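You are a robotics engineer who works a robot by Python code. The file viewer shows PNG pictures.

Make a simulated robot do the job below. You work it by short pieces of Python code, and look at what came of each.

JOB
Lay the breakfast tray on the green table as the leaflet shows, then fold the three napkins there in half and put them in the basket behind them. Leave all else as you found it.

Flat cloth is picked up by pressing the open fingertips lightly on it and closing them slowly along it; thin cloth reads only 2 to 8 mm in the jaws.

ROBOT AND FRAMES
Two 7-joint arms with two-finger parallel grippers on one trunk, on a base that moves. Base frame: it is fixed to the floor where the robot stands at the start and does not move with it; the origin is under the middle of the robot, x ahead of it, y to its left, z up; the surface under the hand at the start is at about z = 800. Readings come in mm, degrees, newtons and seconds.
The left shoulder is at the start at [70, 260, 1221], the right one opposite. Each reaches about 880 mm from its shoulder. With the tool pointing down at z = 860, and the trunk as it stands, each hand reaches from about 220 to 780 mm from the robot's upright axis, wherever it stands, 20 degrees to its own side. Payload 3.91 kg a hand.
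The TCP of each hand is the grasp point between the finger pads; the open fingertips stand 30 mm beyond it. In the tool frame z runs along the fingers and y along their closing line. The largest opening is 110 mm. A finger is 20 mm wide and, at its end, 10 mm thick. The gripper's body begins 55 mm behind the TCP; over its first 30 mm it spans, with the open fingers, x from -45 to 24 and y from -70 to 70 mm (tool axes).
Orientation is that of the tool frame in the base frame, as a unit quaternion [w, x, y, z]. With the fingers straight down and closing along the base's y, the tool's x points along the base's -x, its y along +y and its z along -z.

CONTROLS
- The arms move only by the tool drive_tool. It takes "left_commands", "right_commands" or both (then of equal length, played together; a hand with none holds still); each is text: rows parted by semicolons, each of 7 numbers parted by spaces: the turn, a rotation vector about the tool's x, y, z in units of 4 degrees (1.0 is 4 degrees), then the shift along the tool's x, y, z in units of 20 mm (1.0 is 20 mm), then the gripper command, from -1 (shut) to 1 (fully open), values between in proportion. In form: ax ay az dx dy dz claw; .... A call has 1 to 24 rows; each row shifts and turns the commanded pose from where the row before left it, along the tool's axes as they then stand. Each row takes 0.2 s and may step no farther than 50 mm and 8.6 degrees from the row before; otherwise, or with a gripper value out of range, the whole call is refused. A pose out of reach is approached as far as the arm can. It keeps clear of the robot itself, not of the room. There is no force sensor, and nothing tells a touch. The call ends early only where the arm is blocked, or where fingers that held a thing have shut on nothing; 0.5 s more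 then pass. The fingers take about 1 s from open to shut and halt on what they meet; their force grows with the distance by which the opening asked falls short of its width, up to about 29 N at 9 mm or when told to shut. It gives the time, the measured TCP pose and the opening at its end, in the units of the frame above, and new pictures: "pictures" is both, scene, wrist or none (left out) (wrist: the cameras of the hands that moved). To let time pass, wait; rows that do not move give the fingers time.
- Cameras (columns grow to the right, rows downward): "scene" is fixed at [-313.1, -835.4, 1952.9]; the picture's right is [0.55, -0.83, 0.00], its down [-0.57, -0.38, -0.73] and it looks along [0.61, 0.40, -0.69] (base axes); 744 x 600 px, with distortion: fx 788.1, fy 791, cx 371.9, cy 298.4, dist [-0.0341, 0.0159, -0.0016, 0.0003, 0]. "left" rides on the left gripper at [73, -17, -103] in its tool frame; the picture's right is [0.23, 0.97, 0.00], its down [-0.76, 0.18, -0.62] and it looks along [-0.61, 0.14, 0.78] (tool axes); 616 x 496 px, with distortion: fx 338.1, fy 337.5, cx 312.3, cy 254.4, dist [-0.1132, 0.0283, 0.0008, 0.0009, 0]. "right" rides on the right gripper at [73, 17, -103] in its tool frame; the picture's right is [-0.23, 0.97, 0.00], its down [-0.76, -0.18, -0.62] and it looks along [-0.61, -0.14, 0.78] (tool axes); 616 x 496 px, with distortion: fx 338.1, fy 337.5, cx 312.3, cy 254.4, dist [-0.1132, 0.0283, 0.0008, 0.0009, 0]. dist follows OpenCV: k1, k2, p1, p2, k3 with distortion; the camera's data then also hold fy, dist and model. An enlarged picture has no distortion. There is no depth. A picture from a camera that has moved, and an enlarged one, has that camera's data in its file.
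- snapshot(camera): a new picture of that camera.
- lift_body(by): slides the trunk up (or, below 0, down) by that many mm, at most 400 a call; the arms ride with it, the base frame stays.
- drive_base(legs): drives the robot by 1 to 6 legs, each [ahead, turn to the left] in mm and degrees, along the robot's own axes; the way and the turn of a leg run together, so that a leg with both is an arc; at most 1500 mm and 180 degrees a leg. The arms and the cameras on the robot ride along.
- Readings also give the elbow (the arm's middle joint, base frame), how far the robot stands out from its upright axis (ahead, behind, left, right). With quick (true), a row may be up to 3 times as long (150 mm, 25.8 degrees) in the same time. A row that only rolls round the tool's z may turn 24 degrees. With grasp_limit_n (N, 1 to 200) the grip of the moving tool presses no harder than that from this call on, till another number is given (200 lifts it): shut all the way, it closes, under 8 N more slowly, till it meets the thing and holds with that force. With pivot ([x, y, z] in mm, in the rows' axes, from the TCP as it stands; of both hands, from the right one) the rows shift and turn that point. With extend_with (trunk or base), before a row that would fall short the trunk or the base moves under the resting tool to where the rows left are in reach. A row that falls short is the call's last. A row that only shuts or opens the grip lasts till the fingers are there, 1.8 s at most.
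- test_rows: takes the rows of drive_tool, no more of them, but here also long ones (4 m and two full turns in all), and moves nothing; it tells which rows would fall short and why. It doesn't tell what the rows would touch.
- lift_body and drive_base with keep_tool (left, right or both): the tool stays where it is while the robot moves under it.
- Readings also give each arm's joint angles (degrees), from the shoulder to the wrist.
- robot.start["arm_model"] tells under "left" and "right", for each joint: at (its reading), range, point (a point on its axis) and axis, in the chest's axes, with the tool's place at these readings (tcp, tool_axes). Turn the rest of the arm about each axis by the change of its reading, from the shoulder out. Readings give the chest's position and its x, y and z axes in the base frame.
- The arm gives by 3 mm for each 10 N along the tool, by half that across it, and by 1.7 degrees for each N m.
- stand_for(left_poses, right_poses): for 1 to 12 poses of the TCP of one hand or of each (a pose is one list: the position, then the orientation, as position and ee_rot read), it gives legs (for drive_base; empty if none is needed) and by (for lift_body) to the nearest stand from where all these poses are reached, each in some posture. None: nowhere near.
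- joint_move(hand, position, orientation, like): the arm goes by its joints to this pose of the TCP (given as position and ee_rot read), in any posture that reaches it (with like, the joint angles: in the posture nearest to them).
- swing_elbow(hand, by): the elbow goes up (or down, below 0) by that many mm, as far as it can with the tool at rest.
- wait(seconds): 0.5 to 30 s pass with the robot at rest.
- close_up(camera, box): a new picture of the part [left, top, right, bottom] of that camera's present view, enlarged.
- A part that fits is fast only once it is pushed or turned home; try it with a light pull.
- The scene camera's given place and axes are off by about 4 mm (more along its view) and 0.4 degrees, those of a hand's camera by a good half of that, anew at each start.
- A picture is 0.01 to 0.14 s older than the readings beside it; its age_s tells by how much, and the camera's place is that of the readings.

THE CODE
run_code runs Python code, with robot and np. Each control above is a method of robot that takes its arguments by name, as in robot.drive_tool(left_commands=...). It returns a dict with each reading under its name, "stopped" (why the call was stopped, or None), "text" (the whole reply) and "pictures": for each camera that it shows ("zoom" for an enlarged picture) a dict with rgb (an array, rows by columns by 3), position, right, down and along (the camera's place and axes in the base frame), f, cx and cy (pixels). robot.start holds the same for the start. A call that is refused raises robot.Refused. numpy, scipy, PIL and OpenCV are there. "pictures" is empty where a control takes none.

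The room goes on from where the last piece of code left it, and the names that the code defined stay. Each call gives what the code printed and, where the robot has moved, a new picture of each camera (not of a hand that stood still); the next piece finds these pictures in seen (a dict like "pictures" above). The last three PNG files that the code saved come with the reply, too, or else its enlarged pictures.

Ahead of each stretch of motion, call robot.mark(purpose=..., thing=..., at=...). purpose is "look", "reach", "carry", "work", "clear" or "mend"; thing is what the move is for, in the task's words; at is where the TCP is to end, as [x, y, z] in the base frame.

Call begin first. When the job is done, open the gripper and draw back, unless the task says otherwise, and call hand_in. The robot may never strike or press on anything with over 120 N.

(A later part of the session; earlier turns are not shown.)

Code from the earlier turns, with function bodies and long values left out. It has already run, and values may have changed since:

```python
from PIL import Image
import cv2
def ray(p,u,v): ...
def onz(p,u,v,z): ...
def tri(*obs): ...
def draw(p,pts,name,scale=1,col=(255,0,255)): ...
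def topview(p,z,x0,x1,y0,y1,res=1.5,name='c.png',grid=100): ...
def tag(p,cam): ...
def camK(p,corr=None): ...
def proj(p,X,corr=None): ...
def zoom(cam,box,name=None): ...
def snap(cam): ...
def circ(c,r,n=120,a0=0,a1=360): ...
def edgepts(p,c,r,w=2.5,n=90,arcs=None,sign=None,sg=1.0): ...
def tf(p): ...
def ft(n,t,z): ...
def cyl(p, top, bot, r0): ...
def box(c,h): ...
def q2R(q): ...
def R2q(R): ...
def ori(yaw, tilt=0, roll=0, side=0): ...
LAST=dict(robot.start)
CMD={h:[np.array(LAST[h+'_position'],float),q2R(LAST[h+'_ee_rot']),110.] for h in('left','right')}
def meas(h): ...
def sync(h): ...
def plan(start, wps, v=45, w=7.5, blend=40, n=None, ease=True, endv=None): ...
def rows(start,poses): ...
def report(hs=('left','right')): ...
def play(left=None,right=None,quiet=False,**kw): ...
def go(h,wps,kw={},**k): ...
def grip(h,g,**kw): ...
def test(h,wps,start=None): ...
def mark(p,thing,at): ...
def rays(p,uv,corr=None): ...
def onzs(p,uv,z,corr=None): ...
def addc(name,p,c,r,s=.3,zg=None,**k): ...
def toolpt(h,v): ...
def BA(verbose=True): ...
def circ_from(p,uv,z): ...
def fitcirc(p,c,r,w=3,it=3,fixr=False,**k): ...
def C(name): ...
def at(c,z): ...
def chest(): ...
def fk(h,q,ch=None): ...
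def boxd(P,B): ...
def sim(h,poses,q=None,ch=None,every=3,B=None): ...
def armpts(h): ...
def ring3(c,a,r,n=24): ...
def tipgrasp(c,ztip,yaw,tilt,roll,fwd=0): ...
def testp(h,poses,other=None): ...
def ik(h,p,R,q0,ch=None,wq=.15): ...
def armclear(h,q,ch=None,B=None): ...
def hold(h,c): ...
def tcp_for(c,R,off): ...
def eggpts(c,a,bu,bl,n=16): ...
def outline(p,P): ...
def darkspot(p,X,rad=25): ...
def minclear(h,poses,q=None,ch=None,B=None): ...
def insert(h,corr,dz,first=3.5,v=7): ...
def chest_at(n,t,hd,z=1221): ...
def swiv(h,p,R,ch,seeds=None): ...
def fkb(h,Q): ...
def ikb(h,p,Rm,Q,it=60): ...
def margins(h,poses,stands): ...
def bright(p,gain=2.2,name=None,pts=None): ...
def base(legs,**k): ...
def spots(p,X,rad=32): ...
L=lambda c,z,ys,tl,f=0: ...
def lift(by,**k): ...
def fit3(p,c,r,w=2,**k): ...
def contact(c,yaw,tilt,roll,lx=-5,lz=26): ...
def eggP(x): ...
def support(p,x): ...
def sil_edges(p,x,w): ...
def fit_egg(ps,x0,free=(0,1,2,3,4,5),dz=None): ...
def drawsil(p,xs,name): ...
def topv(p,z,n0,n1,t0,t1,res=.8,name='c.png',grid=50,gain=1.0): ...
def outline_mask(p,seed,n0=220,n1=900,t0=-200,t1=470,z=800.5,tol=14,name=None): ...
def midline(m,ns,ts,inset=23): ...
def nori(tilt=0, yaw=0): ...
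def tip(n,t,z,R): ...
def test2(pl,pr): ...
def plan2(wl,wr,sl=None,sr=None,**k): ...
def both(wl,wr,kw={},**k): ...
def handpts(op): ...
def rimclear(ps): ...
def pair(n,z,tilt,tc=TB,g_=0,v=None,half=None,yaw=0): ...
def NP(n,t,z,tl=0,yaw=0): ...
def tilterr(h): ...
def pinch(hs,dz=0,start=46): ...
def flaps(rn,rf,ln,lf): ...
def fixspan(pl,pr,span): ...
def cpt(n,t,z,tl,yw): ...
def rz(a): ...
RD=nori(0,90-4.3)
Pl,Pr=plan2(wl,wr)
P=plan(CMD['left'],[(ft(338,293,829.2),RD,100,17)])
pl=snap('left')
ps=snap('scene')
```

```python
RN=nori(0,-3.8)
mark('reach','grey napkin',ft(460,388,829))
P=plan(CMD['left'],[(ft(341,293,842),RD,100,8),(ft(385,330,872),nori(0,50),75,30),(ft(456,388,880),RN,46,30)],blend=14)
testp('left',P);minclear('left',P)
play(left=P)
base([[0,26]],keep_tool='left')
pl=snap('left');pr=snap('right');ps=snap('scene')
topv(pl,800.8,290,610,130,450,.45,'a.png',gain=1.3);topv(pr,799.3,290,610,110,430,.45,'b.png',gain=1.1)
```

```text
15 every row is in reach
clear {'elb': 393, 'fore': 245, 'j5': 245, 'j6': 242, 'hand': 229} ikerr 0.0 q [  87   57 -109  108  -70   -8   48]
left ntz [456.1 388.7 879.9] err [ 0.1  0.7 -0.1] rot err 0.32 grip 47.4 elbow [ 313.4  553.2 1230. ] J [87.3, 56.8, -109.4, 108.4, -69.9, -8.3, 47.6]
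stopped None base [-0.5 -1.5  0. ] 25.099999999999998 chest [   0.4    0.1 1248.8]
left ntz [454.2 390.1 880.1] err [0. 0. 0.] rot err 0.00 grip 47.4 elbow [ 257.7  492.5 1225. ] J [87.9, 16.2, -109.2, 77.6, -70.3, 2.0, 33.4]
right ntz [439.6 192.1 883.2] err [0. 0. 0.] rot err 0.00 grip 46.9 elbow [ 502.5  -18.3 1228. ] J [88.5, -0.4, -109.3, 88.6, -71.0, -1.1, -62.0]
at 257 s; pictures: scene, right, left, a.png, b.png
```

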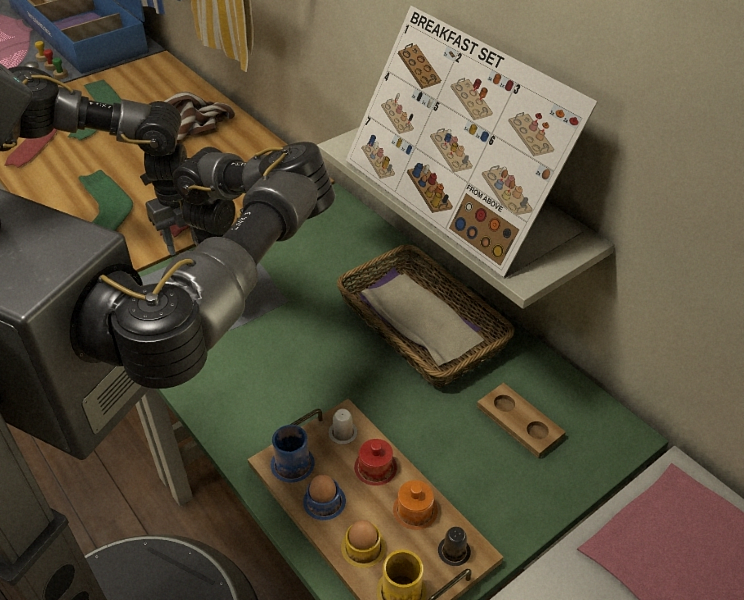

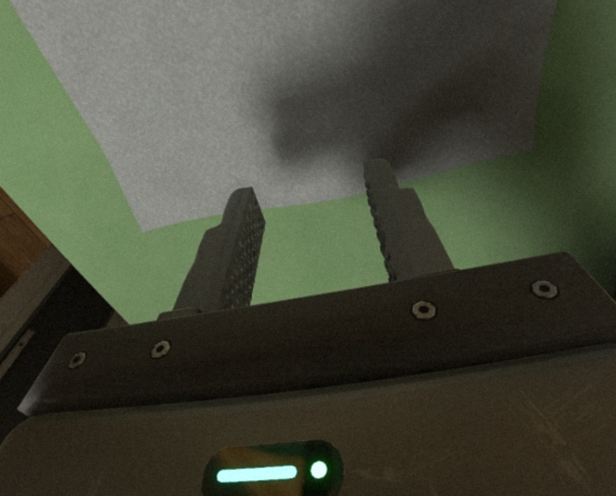

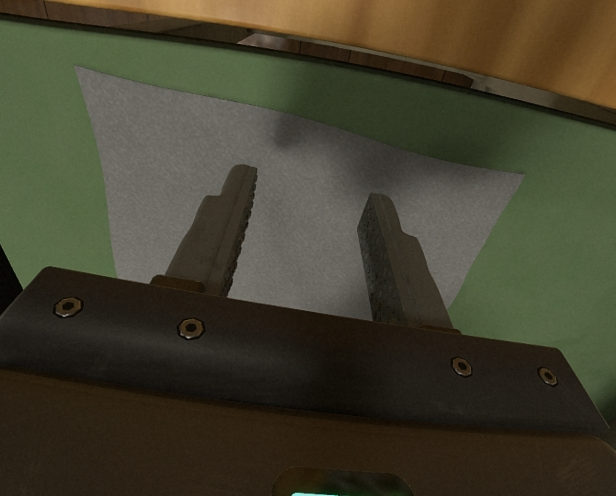

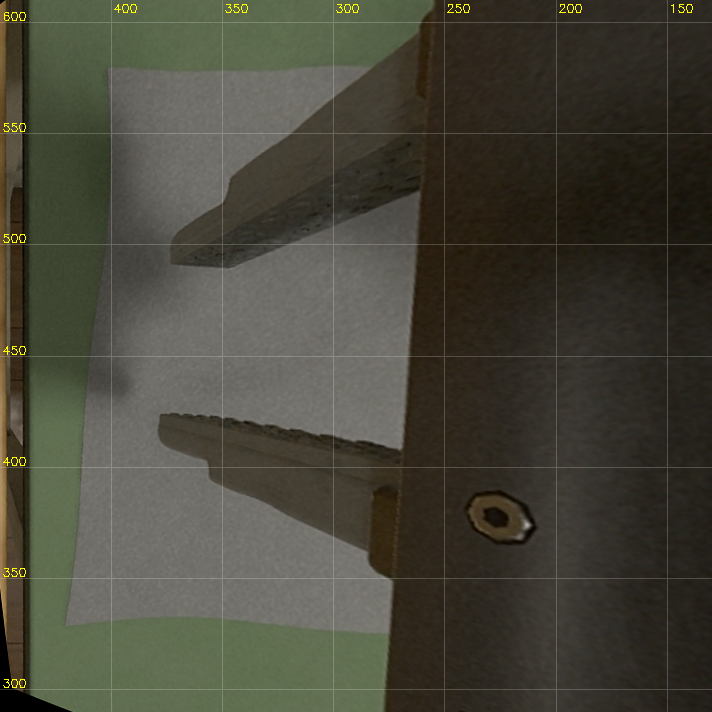

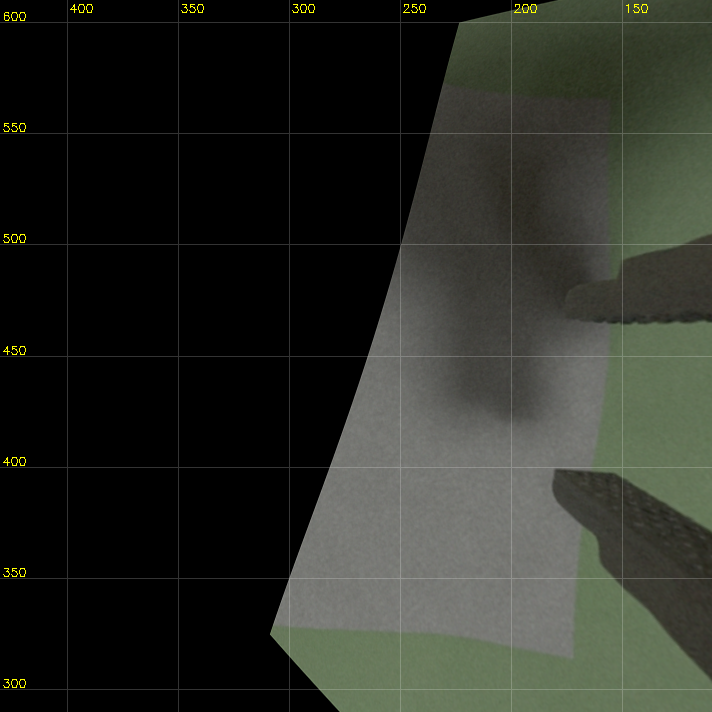

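```python
print(LAST['clock'])
report()
pl=snap('left');pr=snap('right')
LN=tf(onz(pl,76,66,801))[:2];LF=tf(onz(pl,525,174,801))[:2];RNr=tf(onz(pr,143,232,799.3))[:2];RF=tf(onz(pr,532,149,799.3))[:2]
print(LN,LF,RNr,RF,'sides',np.linalg.norm(LF-LN),np.linalg.norm(RF-RNr),np.linalg.norm(LN-RNr),np.linalg.norm(LF-RF))
ML=(LN+LF)/2;MR=(RNr+RF)/2;u=(ML-MR)/np.linalg.norm(ML-MR);w=np.array([u[1],-u[0]])
print('mid',ML,MR,'yaw',np.degrees(np.arctan2(w[1],w[0])))
# what the last fold used
for k in ('HALF','LAY','TB'): print(k,globals().get(k))
Image.fromarray(cv2.resize(bright(pr,1.3)['rgb'],None,fx=1.6,fy=1.6,interpolation=cv2.INTER_CUBIC)).save('b.png')
```

```text
257.3
left ntz [454.2 390.1 880.1] err [0. 0. 0.] rot err 0.00 grip 47.4 elbow [ 257.7  492.5 1225. ] J [87.9, 16.2, -109.2, 77.6, -70.3, 2.0, 33.4]
right ntz [439.6 192.1 883.2] err [0. 0. 0.] rot err 0.00 grip 46.9 elbow [ 502.5  -18.3 1228. ] J [88.5, -0.4, -109.3, 88.6, -71.0, -1.1, -62.0]
[329.9 420.5] [579.4 402. ] [314.4 172.1] [565.8 156.1] sides 250.23890747432736 251.90550567794935 248.88251541048257 246.3169272060784
mid [454.7 411.2] [440.1 164.1] yaw -3.375596905388673
HALF 103
LAY [(811, 923, 68, 10), (783, 906, 58, 14), (744, 877, 43, 15), (714, 848, 31, 14), (697, 833, 23, 10)]
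TB -67
at 257 s; pictures: b.png
```

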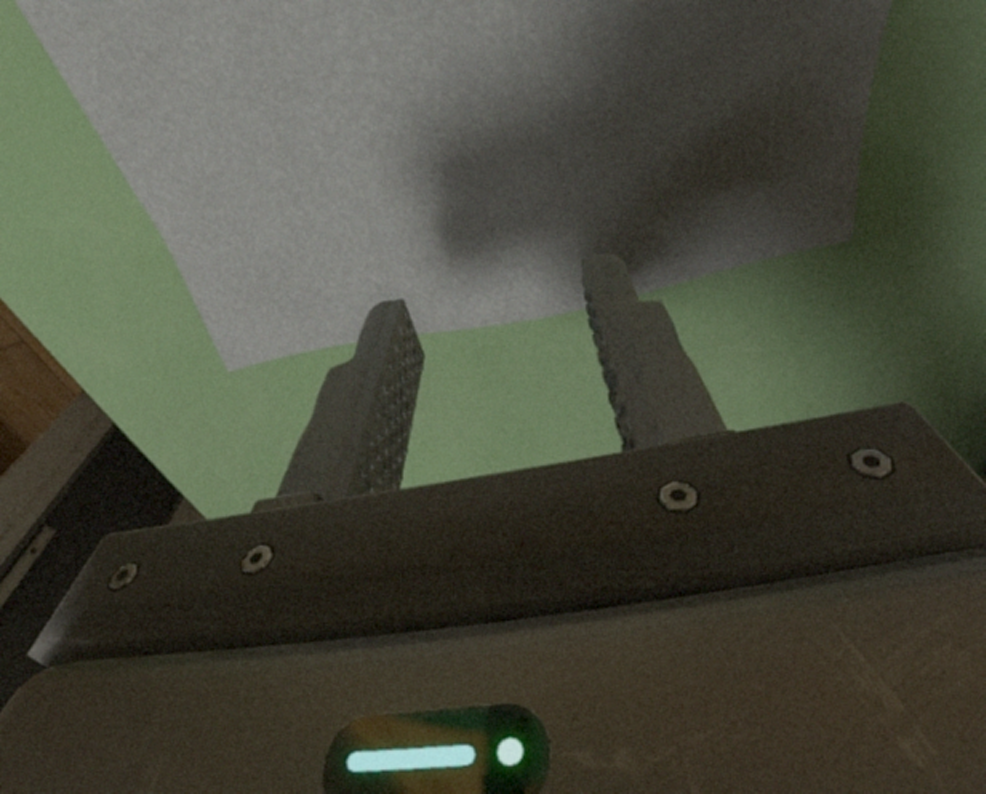

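```python
C=(ML+MR)/2-3*u
BI=6.0
GL=C+103*u+BI*w;GR=C-103*u-BI*w
uu=(GL-GR)/np.linalg.norm(GL-GR);YW=np.degrees(np.arctan2(-uu[0],uu[1]));print(GL,GR,YW,np.linalg.norm(GL-GR))
RN=nori(0,YW)
mark('reach','grey napkin',ft(*GL,828.6))
wl=[(ft(*GL,840),RN,46,16),(ft(*GL,828.6),RN,46,5)]
wr=[(ft(*GR,840),RN,46,16),(ft(*GR,828.6),RN,46,5)]
Pl,Pr=plan2(wl,wr,blend=5);test2(Pl,Pr)
play(left=Pl,right=Pr)
print(tilterr('left'),tilterr('right'))
pl=snap('left');pr=snap('right')
```

```text
[459.2 387.1] [435.1 182.2] -6.7094475669252525 206.34921855921826
7 every row is in reach
left ntz [458.8 387.  831.6] err [-0.4 -0.1  3. ] rot err 0.38 grip 45.8 elbow [ 264.   476.7 1192. ] J [83.1, 13.5, -111.5, 70.8, -66.1, 0.7, 27.2]
right ntz [435.1 182.  831.7] err [-0.  -0.1  3.1] rot err 0.16 grip 44.4 elbow [ 499.6  -22.4 1190. ] J [82.8, 0.0, -112.1, 85.9, -67.6, -5.5, -62.2]
(np.float64(0.08809197740703434), np.float64(0.3516817607694007)) (np.float64(-0.06159610482912446), np.float64(-0.09669558848746697))
at 260 s; pictures: scene, right, left
```

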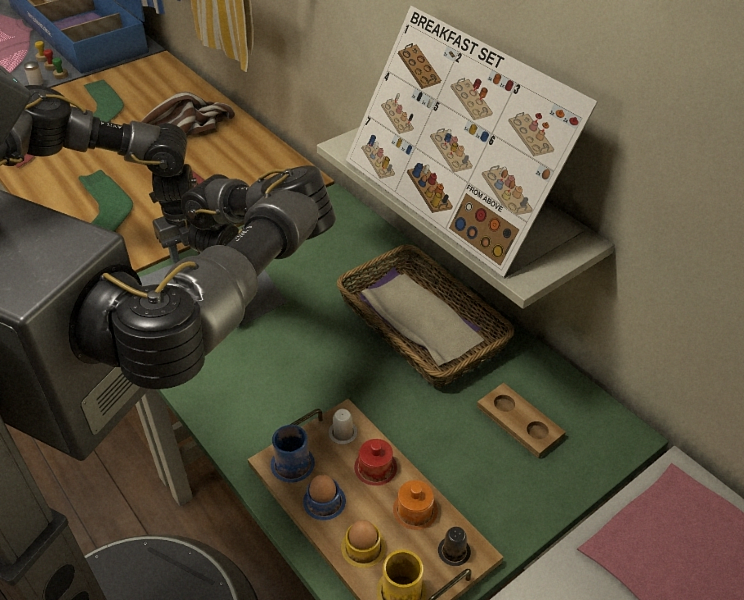

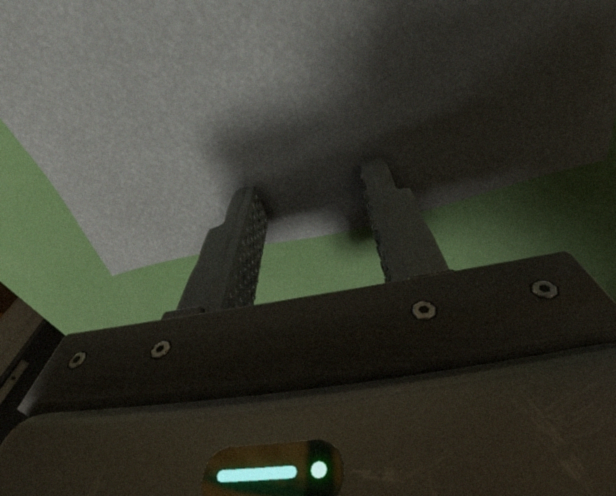

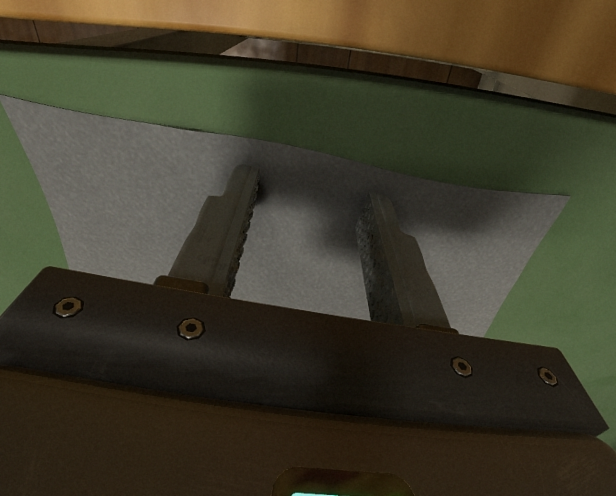

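```python
mark('work','grey napkin: pinch its midline to fold it',ft(*GL,828.6))
pinch(('left','right'))
Lp=snap('left');Rp=snap('right')
Image.fromarray(cv2.resize(bright(Lp,1.4)['rgb'],None,fx=1.6,fy=1.6,interpolation=cv2.INTER_CUBIC)).save('a.png')
Image.fromarray(cv2.resize(bright(Rp,1.4)['rgb'],None,fx=1.6,fy=1.6,interpolation=cv2.INTER_CUBIC)).save('b.png')
```

```text
left ntz [459.1 386.6 831.7] err [-0.1 -0.5  3.1] rot err 0.42 grip 2.1 elbow [ 263.7  477.7 1192. ] J [83.0, 13.7, -111.4, 71.1, -65.8, 0.5, 27.1]
right ntz [433.8 182.  831.8] err [-1.3 -0.1  3.2] rot err 0.48 grip 6.9 elbow [ 501.2  -24.  1189. ] J [82.7, 0.2, -111.9, 86.3, -67.3, -5.7, -62.1]
at 268 s; pictures: scene, right, left, a.png, b.png
```

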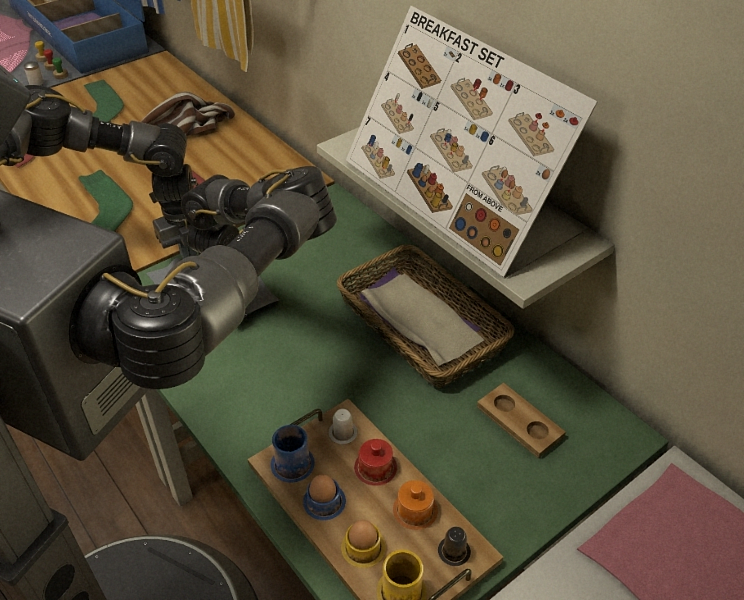

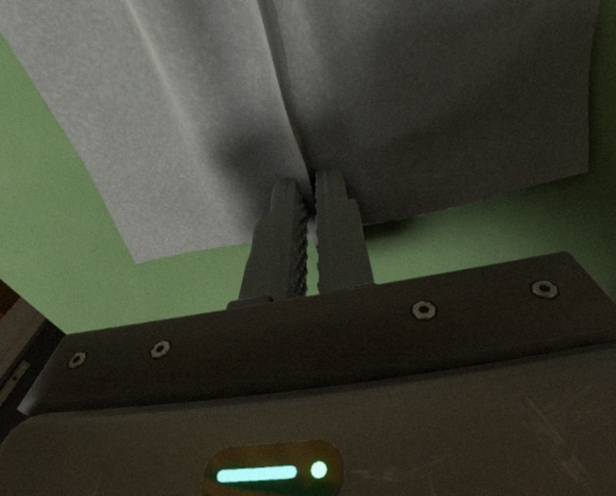

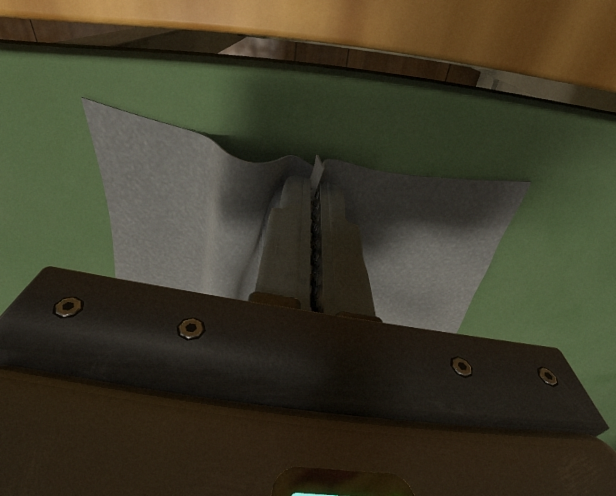

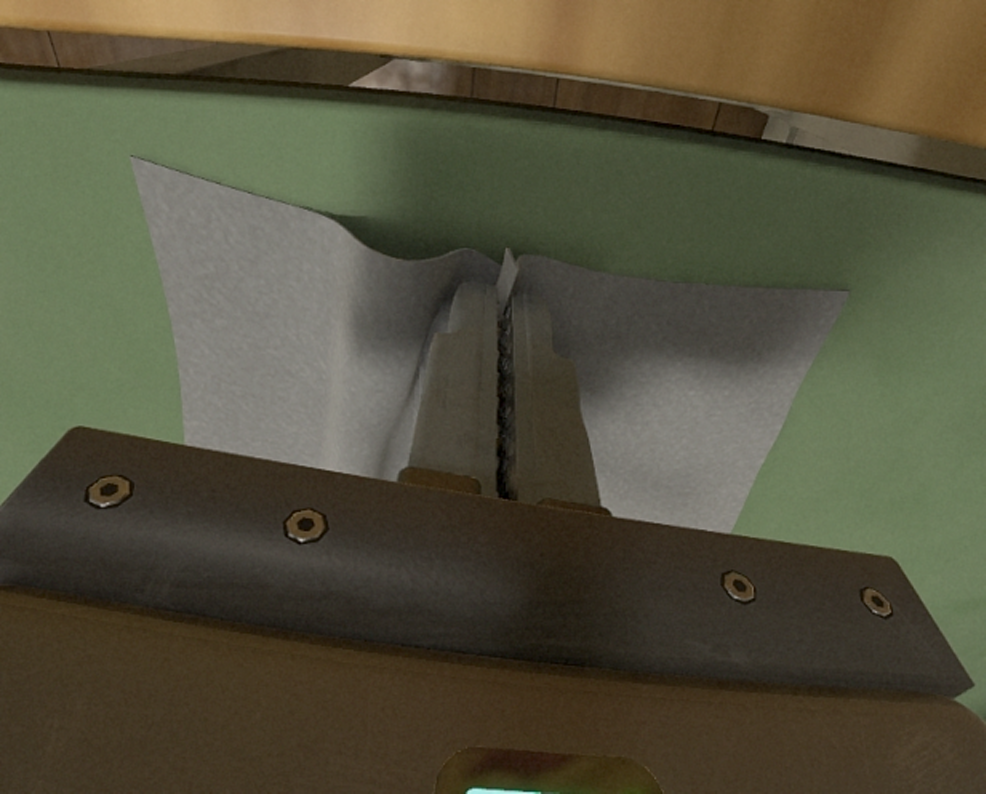

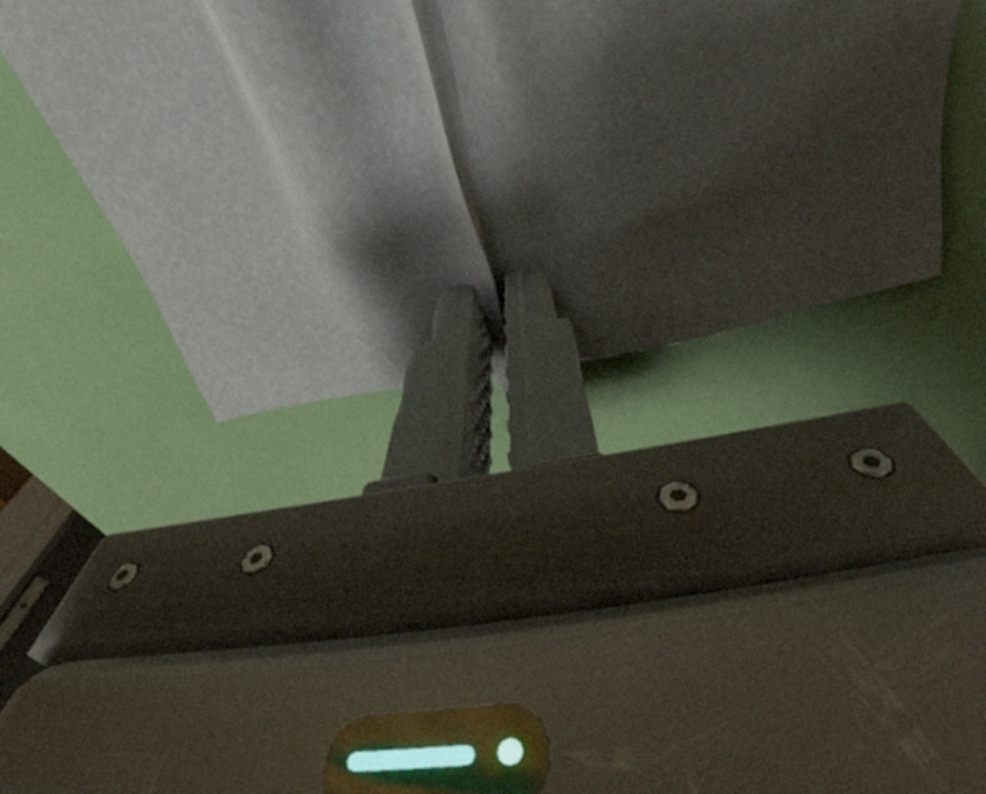

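```python
flaps((135,264),(588,172),(82,97),(531,182))
z1=zoom('right',[230,130,400,270]);Image.fromarray(bright(z1,2.2)['rgb']).save('a.png')
z2=zoom('left',[170,100,400,285]);Image.fromarray(bright(z2,1.8)['rgb']).save('b.png')
```

```text
{'rn': array([331.5, 175.5]), 'rf': array([555.8, 152.4]), 'ln': array([367.6, 422.4]), 'lf': array([553.8, 406.7])}
{'rn': array([-100.8,  -19. ]), 'rf': array([124.7, -14.4]), 'ln': array([-95.2, 230.4]), 'lf': array([ 91.5, 237.7])}
mismatch right [24.   4.6] left [-3.7  7.4]
at 268 s; pictures: a.png, b.png
```

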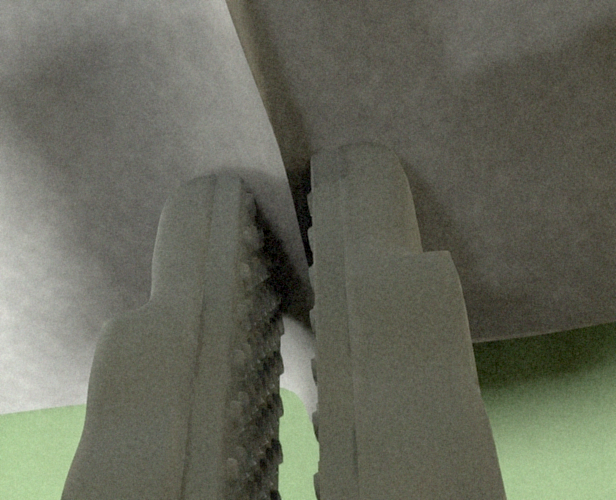

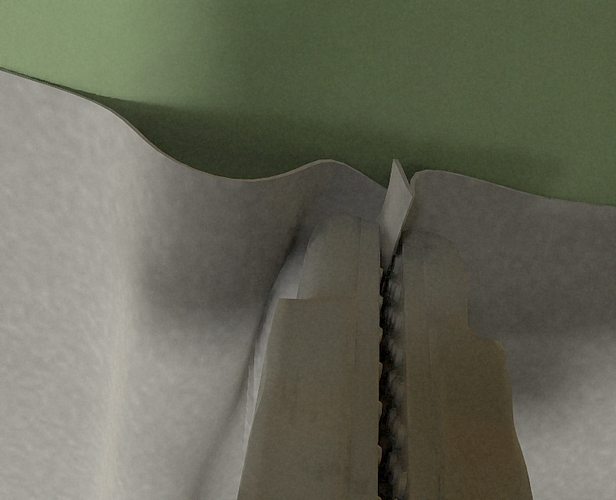

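```python
HALF=np.linalg.norm(GL-GR)/2+.4
Cn,Ct=(GL+GR)/2
mark('work','grey napkin: lift it so that it folds in half',pair(Cn+22,940,10,Ct,yaw=YW)[0][0])
W=[pair(Cn,840,0,Ct,v=14,yaw=YW),pair(Cn+22,940,10,Ct,v=20,yaw=YW)]
Pl,Pr=plan2([w_[0] for w_ in W],[w_[1] for w_ in W],blend=30);test2(Pl,Pr)
play(left=Pl,right=Pr)
pl=snap('left');pr=snap('right')
Image.fromarray(cv2.resize(bright(pl,1.4)['rgb'],None,fx=1.6,fy=1.6,interpolation=cv2.INTER_CUBIC)).save('a.png')
Image.fromarray(cv2.resize(bright(pr,1.4)['rgb'],None,fx=1.6,fy=1.6,interpolation=cv2.INTER_CUBIC)).save('b.png')
```

```text
10 every row is in reach
left ntz [476.3 388.6 970.1] err [0.2 0.5 0.6] rot err 0.12 grip 1.8 elbow [ 235.7  517.9 1277. ] J [95.8, 21.3, -103.9, 87.8, -70.3, 0.2, 35.2]
right ntz [452.6 182.4 969.4] err [ 0.7 -0.  -0.1] rot err 0.19 grip 1.8 elbow [ 485.7   -9.2 1335. ] J [105.4, -2.9, -115.5, 100.2, -68.4, 3.4, -46.8]
at 271 s; pictures: scene, right, left, a.png, b.png
```

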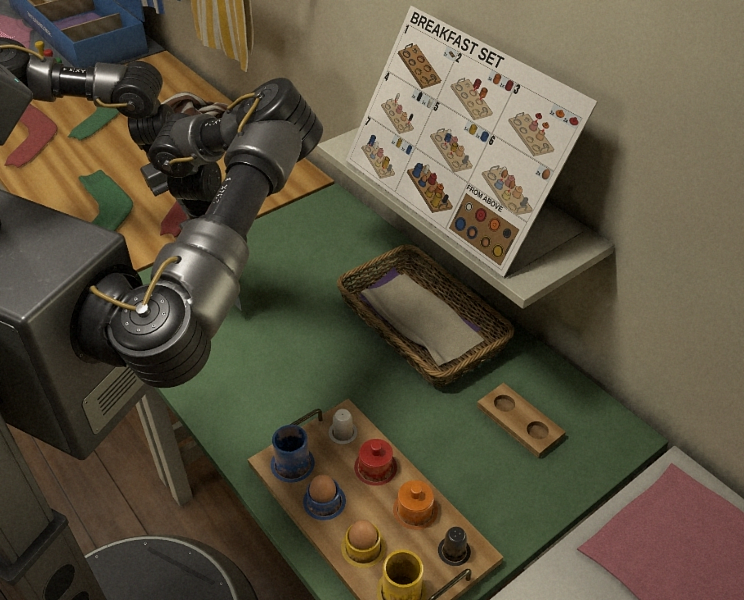

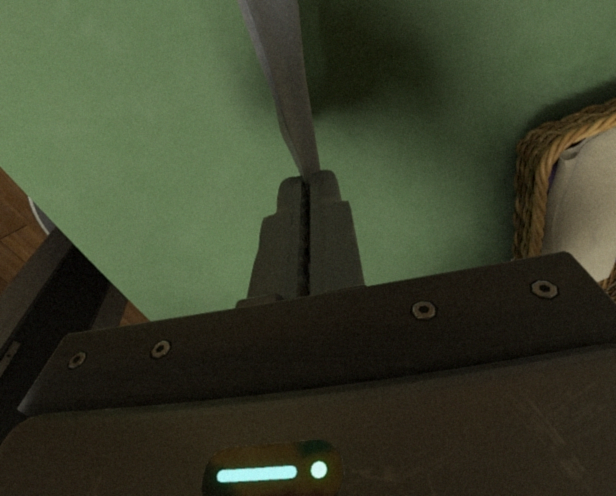

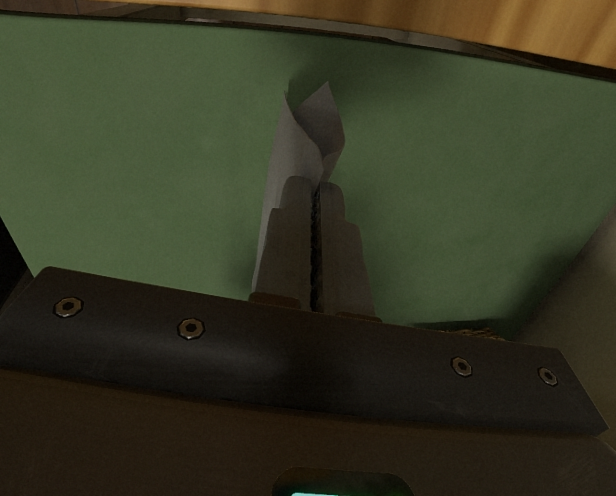

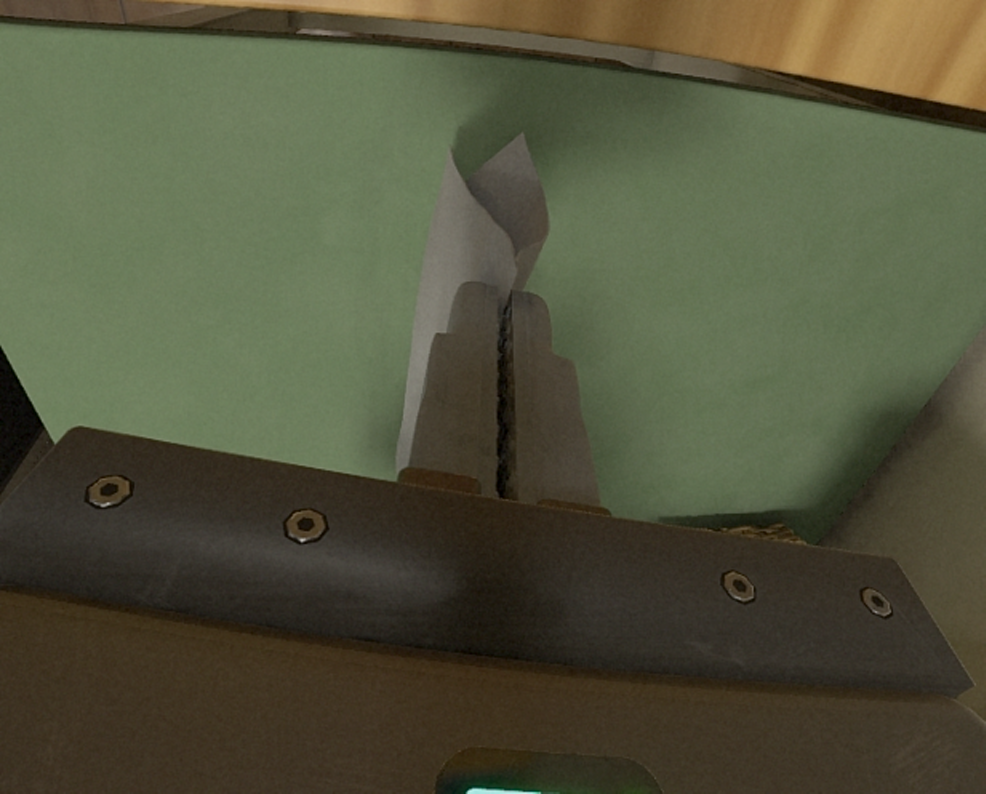

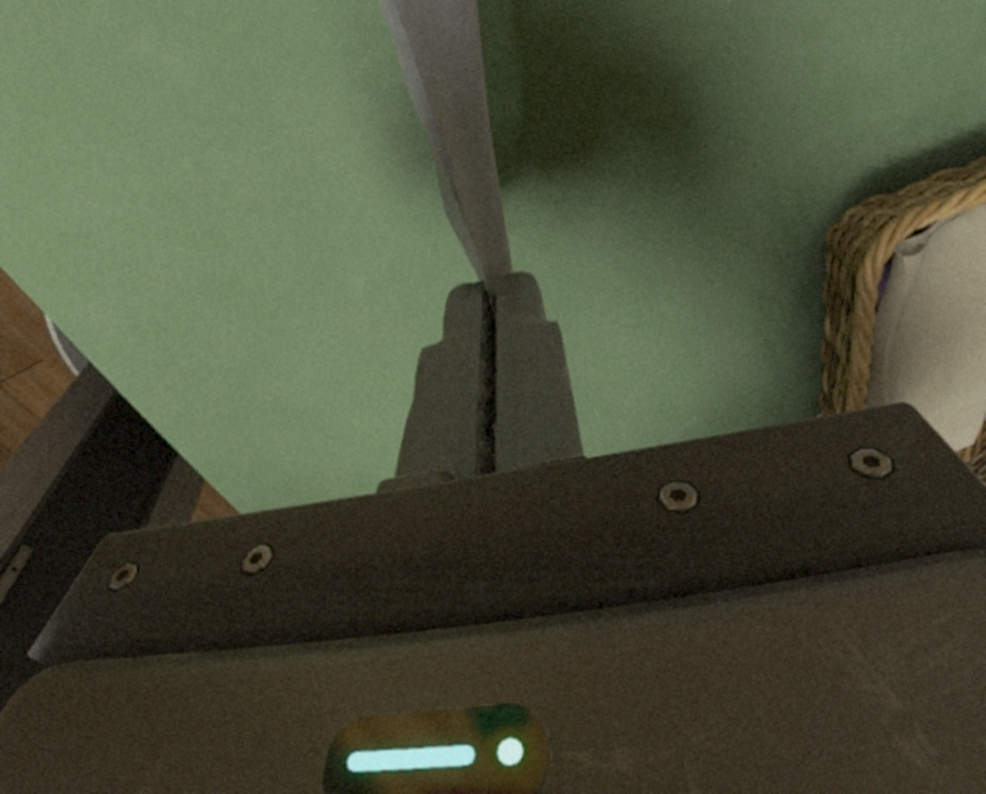

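```python
mark('carry','grey napkin',pair(697,836,23)[0][0])
span=np.linalg.norm(CMD['left'][0]-CMD['right'][0]);print(span)
base([[0,-26.3]])
print(np.linalg.norm(CMD['left'][0]-CMD['right'][0]))
W=[pair(548,970,30,20,v=32,yaw=-16),pair(592,976,50,-40,v=32,yaw=-3),pair(668,973,66,-62,v=32),pair(760,949,75,-62,v=28),pair(816,946,73,-62,v=18)]
Pl,Pr=plan2([w_[0] for w_ in W],[w_[1] for w_ in W],blend=35);Pl,Pr=fixspan(Pl,Pr,2*HALF)
print(len(Pl));ml=minclear('left',Pl);mr=minclear('right',Pr);print(rimclear(Pl),rimclear(Pr));test2(Pl,Pr)
print([tuple(np.round(tf((a[0]+b[0])/2+a[1].apply([0,0,30]))).astype(int)) for a,b in zip(Pl,Pr)])
```

```text
207.14921855921824
stopped None base [ 3.9 -2.1  0. ] -0.7000000000000028 chest [   0.3    1.2 1247.9]
left ntz [598.3 141.2 969.5] err [0. 0. 0.] rot err 0.00 grip 1.8 elbow [ 439.1  362.1 1277. ] J [95.7, 21.3, -103.9, 87.7, -70.2, 0.1, 35.2]
right ntz [486.3 -33.4 969.4] err [0. 0. 0.] rot err 0.00 grip 1.8 elbow [ 432.9 -220.6 1335. ] J [105.4, -2.9, -115.4, 100.3, -68.5, 3.3, -46.8]
207.43206116702402
17
clear {'elb': 191, 'fore': 65, 'j5': 56, 'j6': 59, 'hand': 28} ikerr 0.0 q [  90   -6 -142   61  -25  -48   74]
clear {'elb': 210, 'fore': 65, 'j5': 56, 'j6': 53, 'hand': 28} ikerr 0.0 q [  93    6 -147   71   -8  -50 -118]
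[95, 105, 115, 120, 122, 119, 116, 110, 105, 103, 82, 64, 54, 56, 61, 66, 68] [153, 153, 153, 152, 146, 134, 122, 111, 105, 103, 84, 65, 54, 56, 61, 66, 68]
17 every row is in reach
[(np.int64(547), np.int64(46), np.int64(944)), (np.int64(547), np.int64(37), np.int64(952)), (np.int64(548), np.int64(28), np.int64(960)), (np.int64(552), np.int64(19), np.int64(966)), (np.int64(562), np.int64(2), np.int64(971)), (np.int64(575), np.int64(-16), np.int64(973)), (np.int64(591), np.int64(-32), np.int64(975)), (np.int64(615), np.int64(-46), np.int64(975)), (np.int64(646), np.int64(-55), np.int64(974)), (np.int64(676), np.int64(-60), np.int64(970)), (np.int64(703), np.int64(-62), np.int64(964)), (np.int64(729), np.int64(-62), np.int64(957)), (np.int64(756), np.int64(-62), np.int64(951)), (np.int64(775), np.int64(-62), np.int64(949)), (np.int64(792), np.int64(-62), np.int64(947)), (np.int64(810), np.int64(-62), np.int64(946)), (np.int64(816), np.int64(-62), np.int64(946))]
at 275 s; pictures: scene, right, left
```

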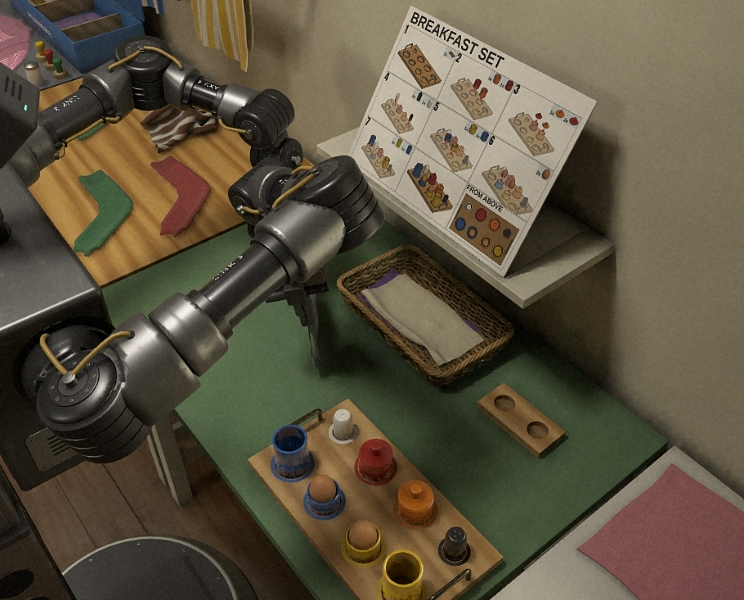

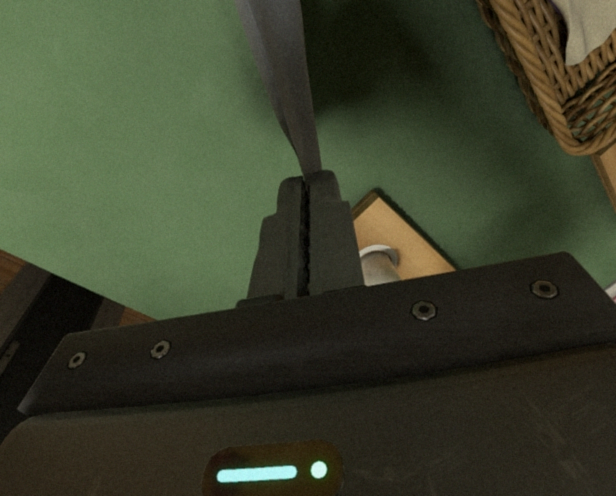

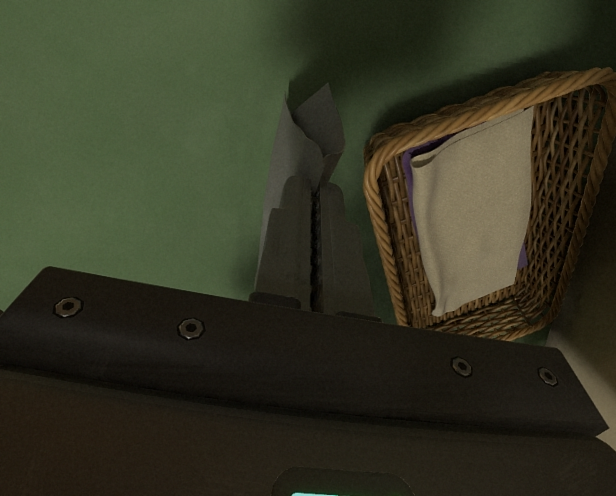

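```python
assert min(ml.values())>24 and min(mr.values())>24
play(left=Pl,right=Pr)
pl=snap('left');pr=snap('right')
Image.fromarray(cv2.resize(bright(pl,1.7)['rgb'],None,fx=1.6,fy=1.6,interpolation=cv2.INTER_CUBIC)).save('a.png')
Image.fromarray(cv2.resize(bright(pr,1.7)['rgb'],None,fx=1.6,fy=1.6,interpolation=cv2.INTER_CUBIC)).save('b.png')
```

```text
left ntz [787.6  40.9 955.3] err [ 0.2 -0.7  0.5] rot err 0.37 grip 2.1 elbow [ 450.4  223.6 1203. ] J [86.3, -0.7, -130.1, 61.5, -18.7, -53.0, 56.1]
right ntz [ 786.7 -166.4  954. ] err [-0.6 -0.8 -0.8] rot err 0.22 grip 1.8 elbow [ 436.2 -335.5 1209. ] J [87.3, 13.7, -132.1, 71.1, -1.5, -50.8, -138.6]
at 280 s; pictures: scene, right, left, a.png, b.png
```

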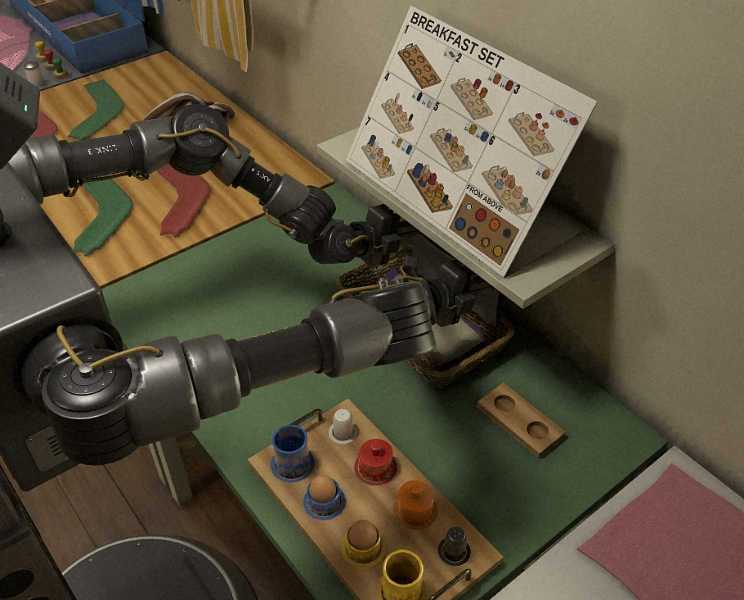

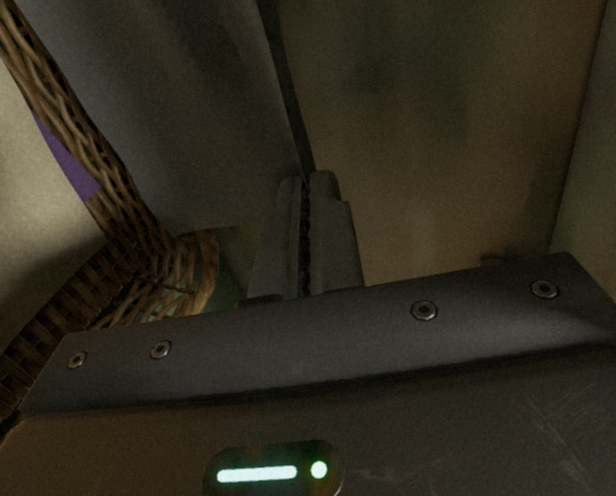

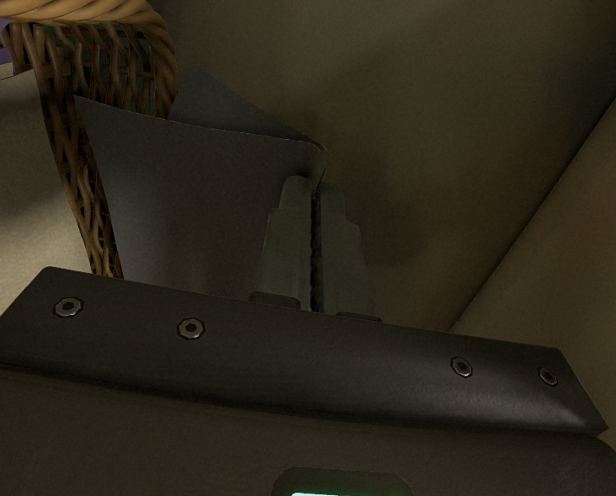

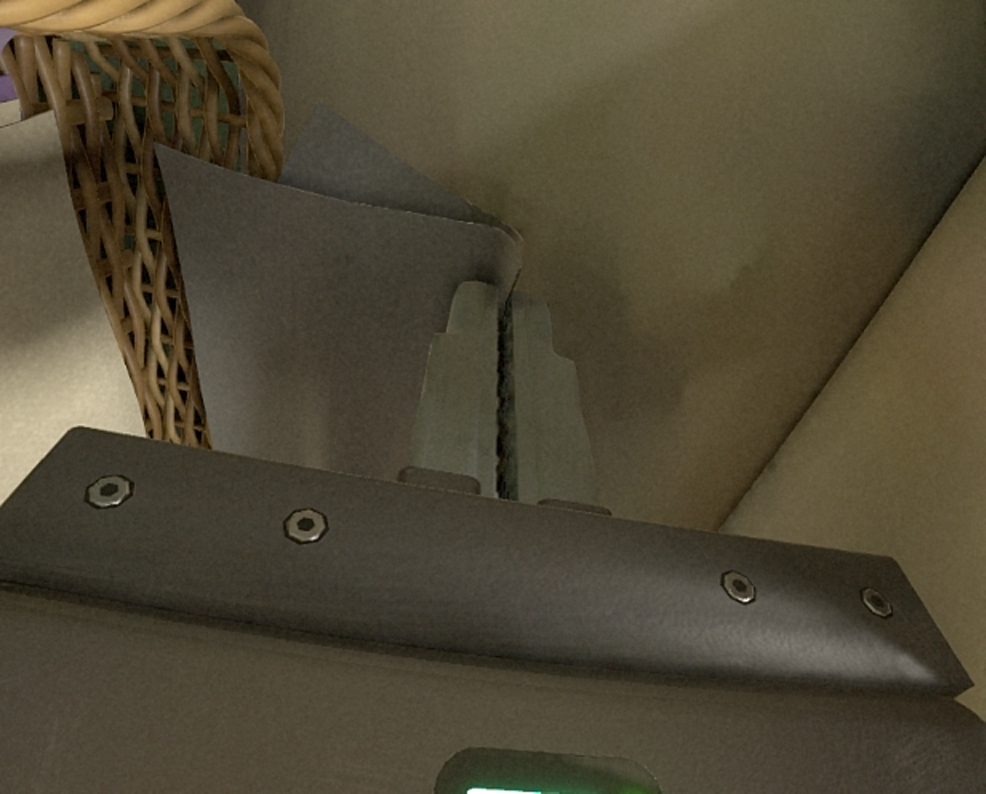

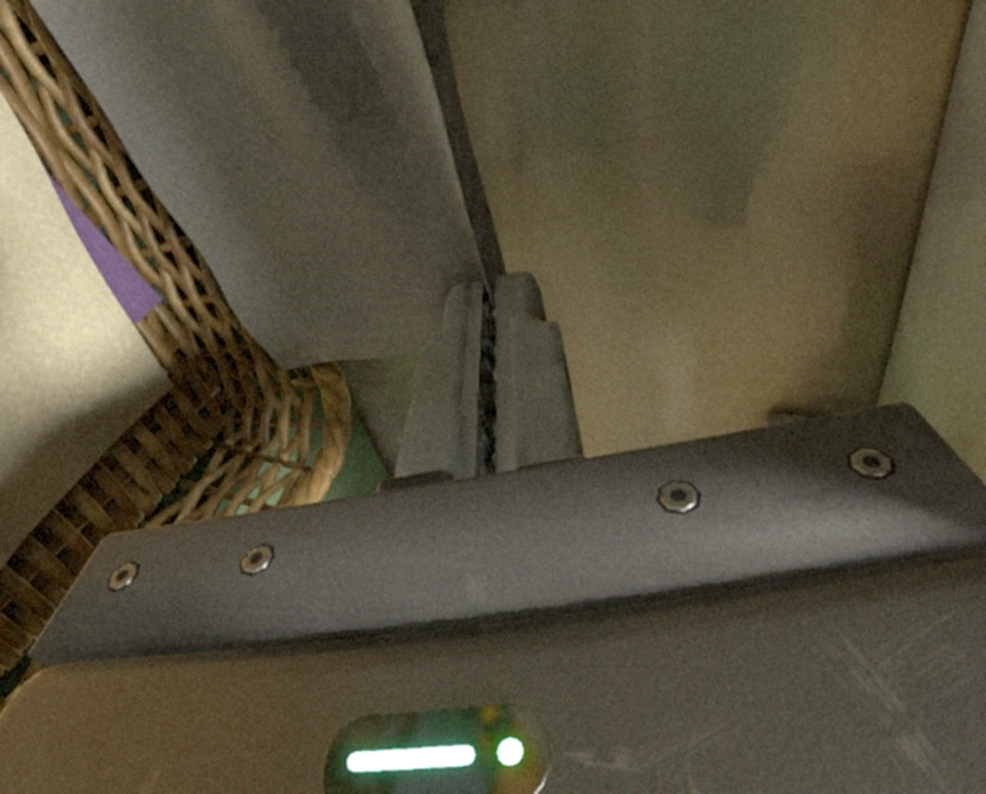

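```python
for zz in(820,835,850): print(zz,tf(onz(pl,75,95,zz)),tf(onz(pl,200,65,zz)),tf(onz(pr,175,231,zz)))
TC=-62
for nend,tl in((697,23),(690,19),(686,17)):
    LAY3=[(806,930,69,10),(778,911,58,14),(740,881,42,15),(nend+17,853,tl+8,14),(nend,837,tl,10)]
    W=[pair(n_,z_,t_,TC,v=v_) for n_,z_,t_,v_ in LAY3]
    Pl,Pr=plan2([w_[0] for w_ in W],[w_[1] for w_ in W],blend=20)
    print(nend,len(Pl));ml=minclear('left',Pl);mr=minclear('right',Pr);print(rimclear(Pl),rimclear([(Pl[-1][0],Pl[-1][1],18)]))
```

```text
820 [816.5  52.1 820. ] [928.3  54.4 820. ] [ 849.4 -208.4  820. ]
835 [803.4  58.1 835. ] [903.8  60.2 835. ] [ 836.7 -199.   835. ]
850 [790.2  64.2 850. ] [879.4  66.  850. ] [ 823.9 -189.6  850. ]
697 12
clear {'elb': 193, 'fore': 41, 'j5': 29, 'j6': 28, 'hand': 30} ikerr 0.0 q [  83   -1 -109   54  -58  -15   56]
clear {'elb': 207, 'fore': 43, 'j5': 31, 'j6': 27, 'hand': 30} ikerr 0.0 q [  85   13 -112   66  -53  -14 -128]
[65, 60, 56, 50, 44, 43, 42, 40, 38, 28, 19, 16] [9]
690 13
clear {'elb': 192, 'fore': 34, 'j5': 22, 'j6': 18, 'hand': 30} ikerr 0.0 q [  83   -2 -108   50  -61  -10   55]
clear {'elb': 204, 'fore': 36, 'j5': 23, 'j6': 18, 'hand': 30} ikerr 0.0 q [  85   12 -112   63  -56   -9 -128]
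[65, 61, 56, 51, 46, 43, 43, 43, 44, 33, 24, 15, 12] [5]
686 13
clear {'elb': 192, 'fore': 31, 'j5': 19, 'j6': 14, 'hand': 30} ikerr 0.0 q [  83   -3 -108   48  -62   -8   54]
clear {'elb': 204, 'fore': 32, 'j5': 20, 'j6': 15, 'hand': 30} ikerr 0.0 q [  85   11 -112   61  -57   -7 -129]
[65, 60, 56, 51, 45, 43, 43, 44, 44, 30, 21, 13, 10] [3]
at 280 s; pictures: none, as the robot has not moved
```

```python
LAY3=[(808,930,69,10),(781,910,58,14),(743,880,43,15),(714,851,31,14),(697,837,23,10)]
W=[pair(n_,z_,t_,-65,v=v_) for n_,z_,t_,v_ in LAY3]
Pl,Pr=plan2([w_[0] for w_ in W],[w_[1] for w_ in W],blend=20)
ml=minclear('left',Pl);mr=minclear('right',Pr);print(rimclear(Pl));test2(Pl,Pr)
assert min(ml.values())>24 and min(mr.values())>24
play(left=Pl,right=Pr)
pl=snap('left');pr=snap('right')
Image.fromarray(cv2.resize(bright(pl,1.7)['rgb'],None,fx=1.6,fy=1.6,interpolation=cv2.INTER_CUBIC)).save('a.png')
Image.fromarray(cv2.resize(bright(pr,1.7)['rgb'],None,fx=1.6,fy=1.6,interpolation=cv2.INTER_CUBIC)).save('b.png')
```

```text
clear {'elb': 193, 'fore': 41, 'j5': 29, 'j6': 28, 'hand': 30} ikerr 0.0 q [  83   -1 -109   53  -58  -14   56]
clear {'elb': 207, 'fore': 43, 'j5': 31, 'j6': 27, 'hand': 30} ikerr 0.0 q [  85   13 -113   66  -52  -13 -127]
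[65, 60, 56, 50, 43, 41, 39, 37, 37, 28, 19, 16]
12 every row is in reach
left ntz [685.2  37.4 864.5] err [-0.1 -1.2 -0.1] rot err 0.22 grip 1.8 elbow [ 445.4  216.7 1177. ] J [80.3, -0.8, -102.3, 51.7, -60.7, -18.7, 52.1]
right ntz [ 684.8 -169.4  864. ] err [-0.5 -0.8 -0.6] rot err 0.20 grip 1.8 elbow [ 436.8 -327.9 1206. ] J [85.7, 13.3, -113.6, 66.3, -52.1, -12.8, -126.7]
at 284 s; pictures: scene, right, left, a.png, b.png
```

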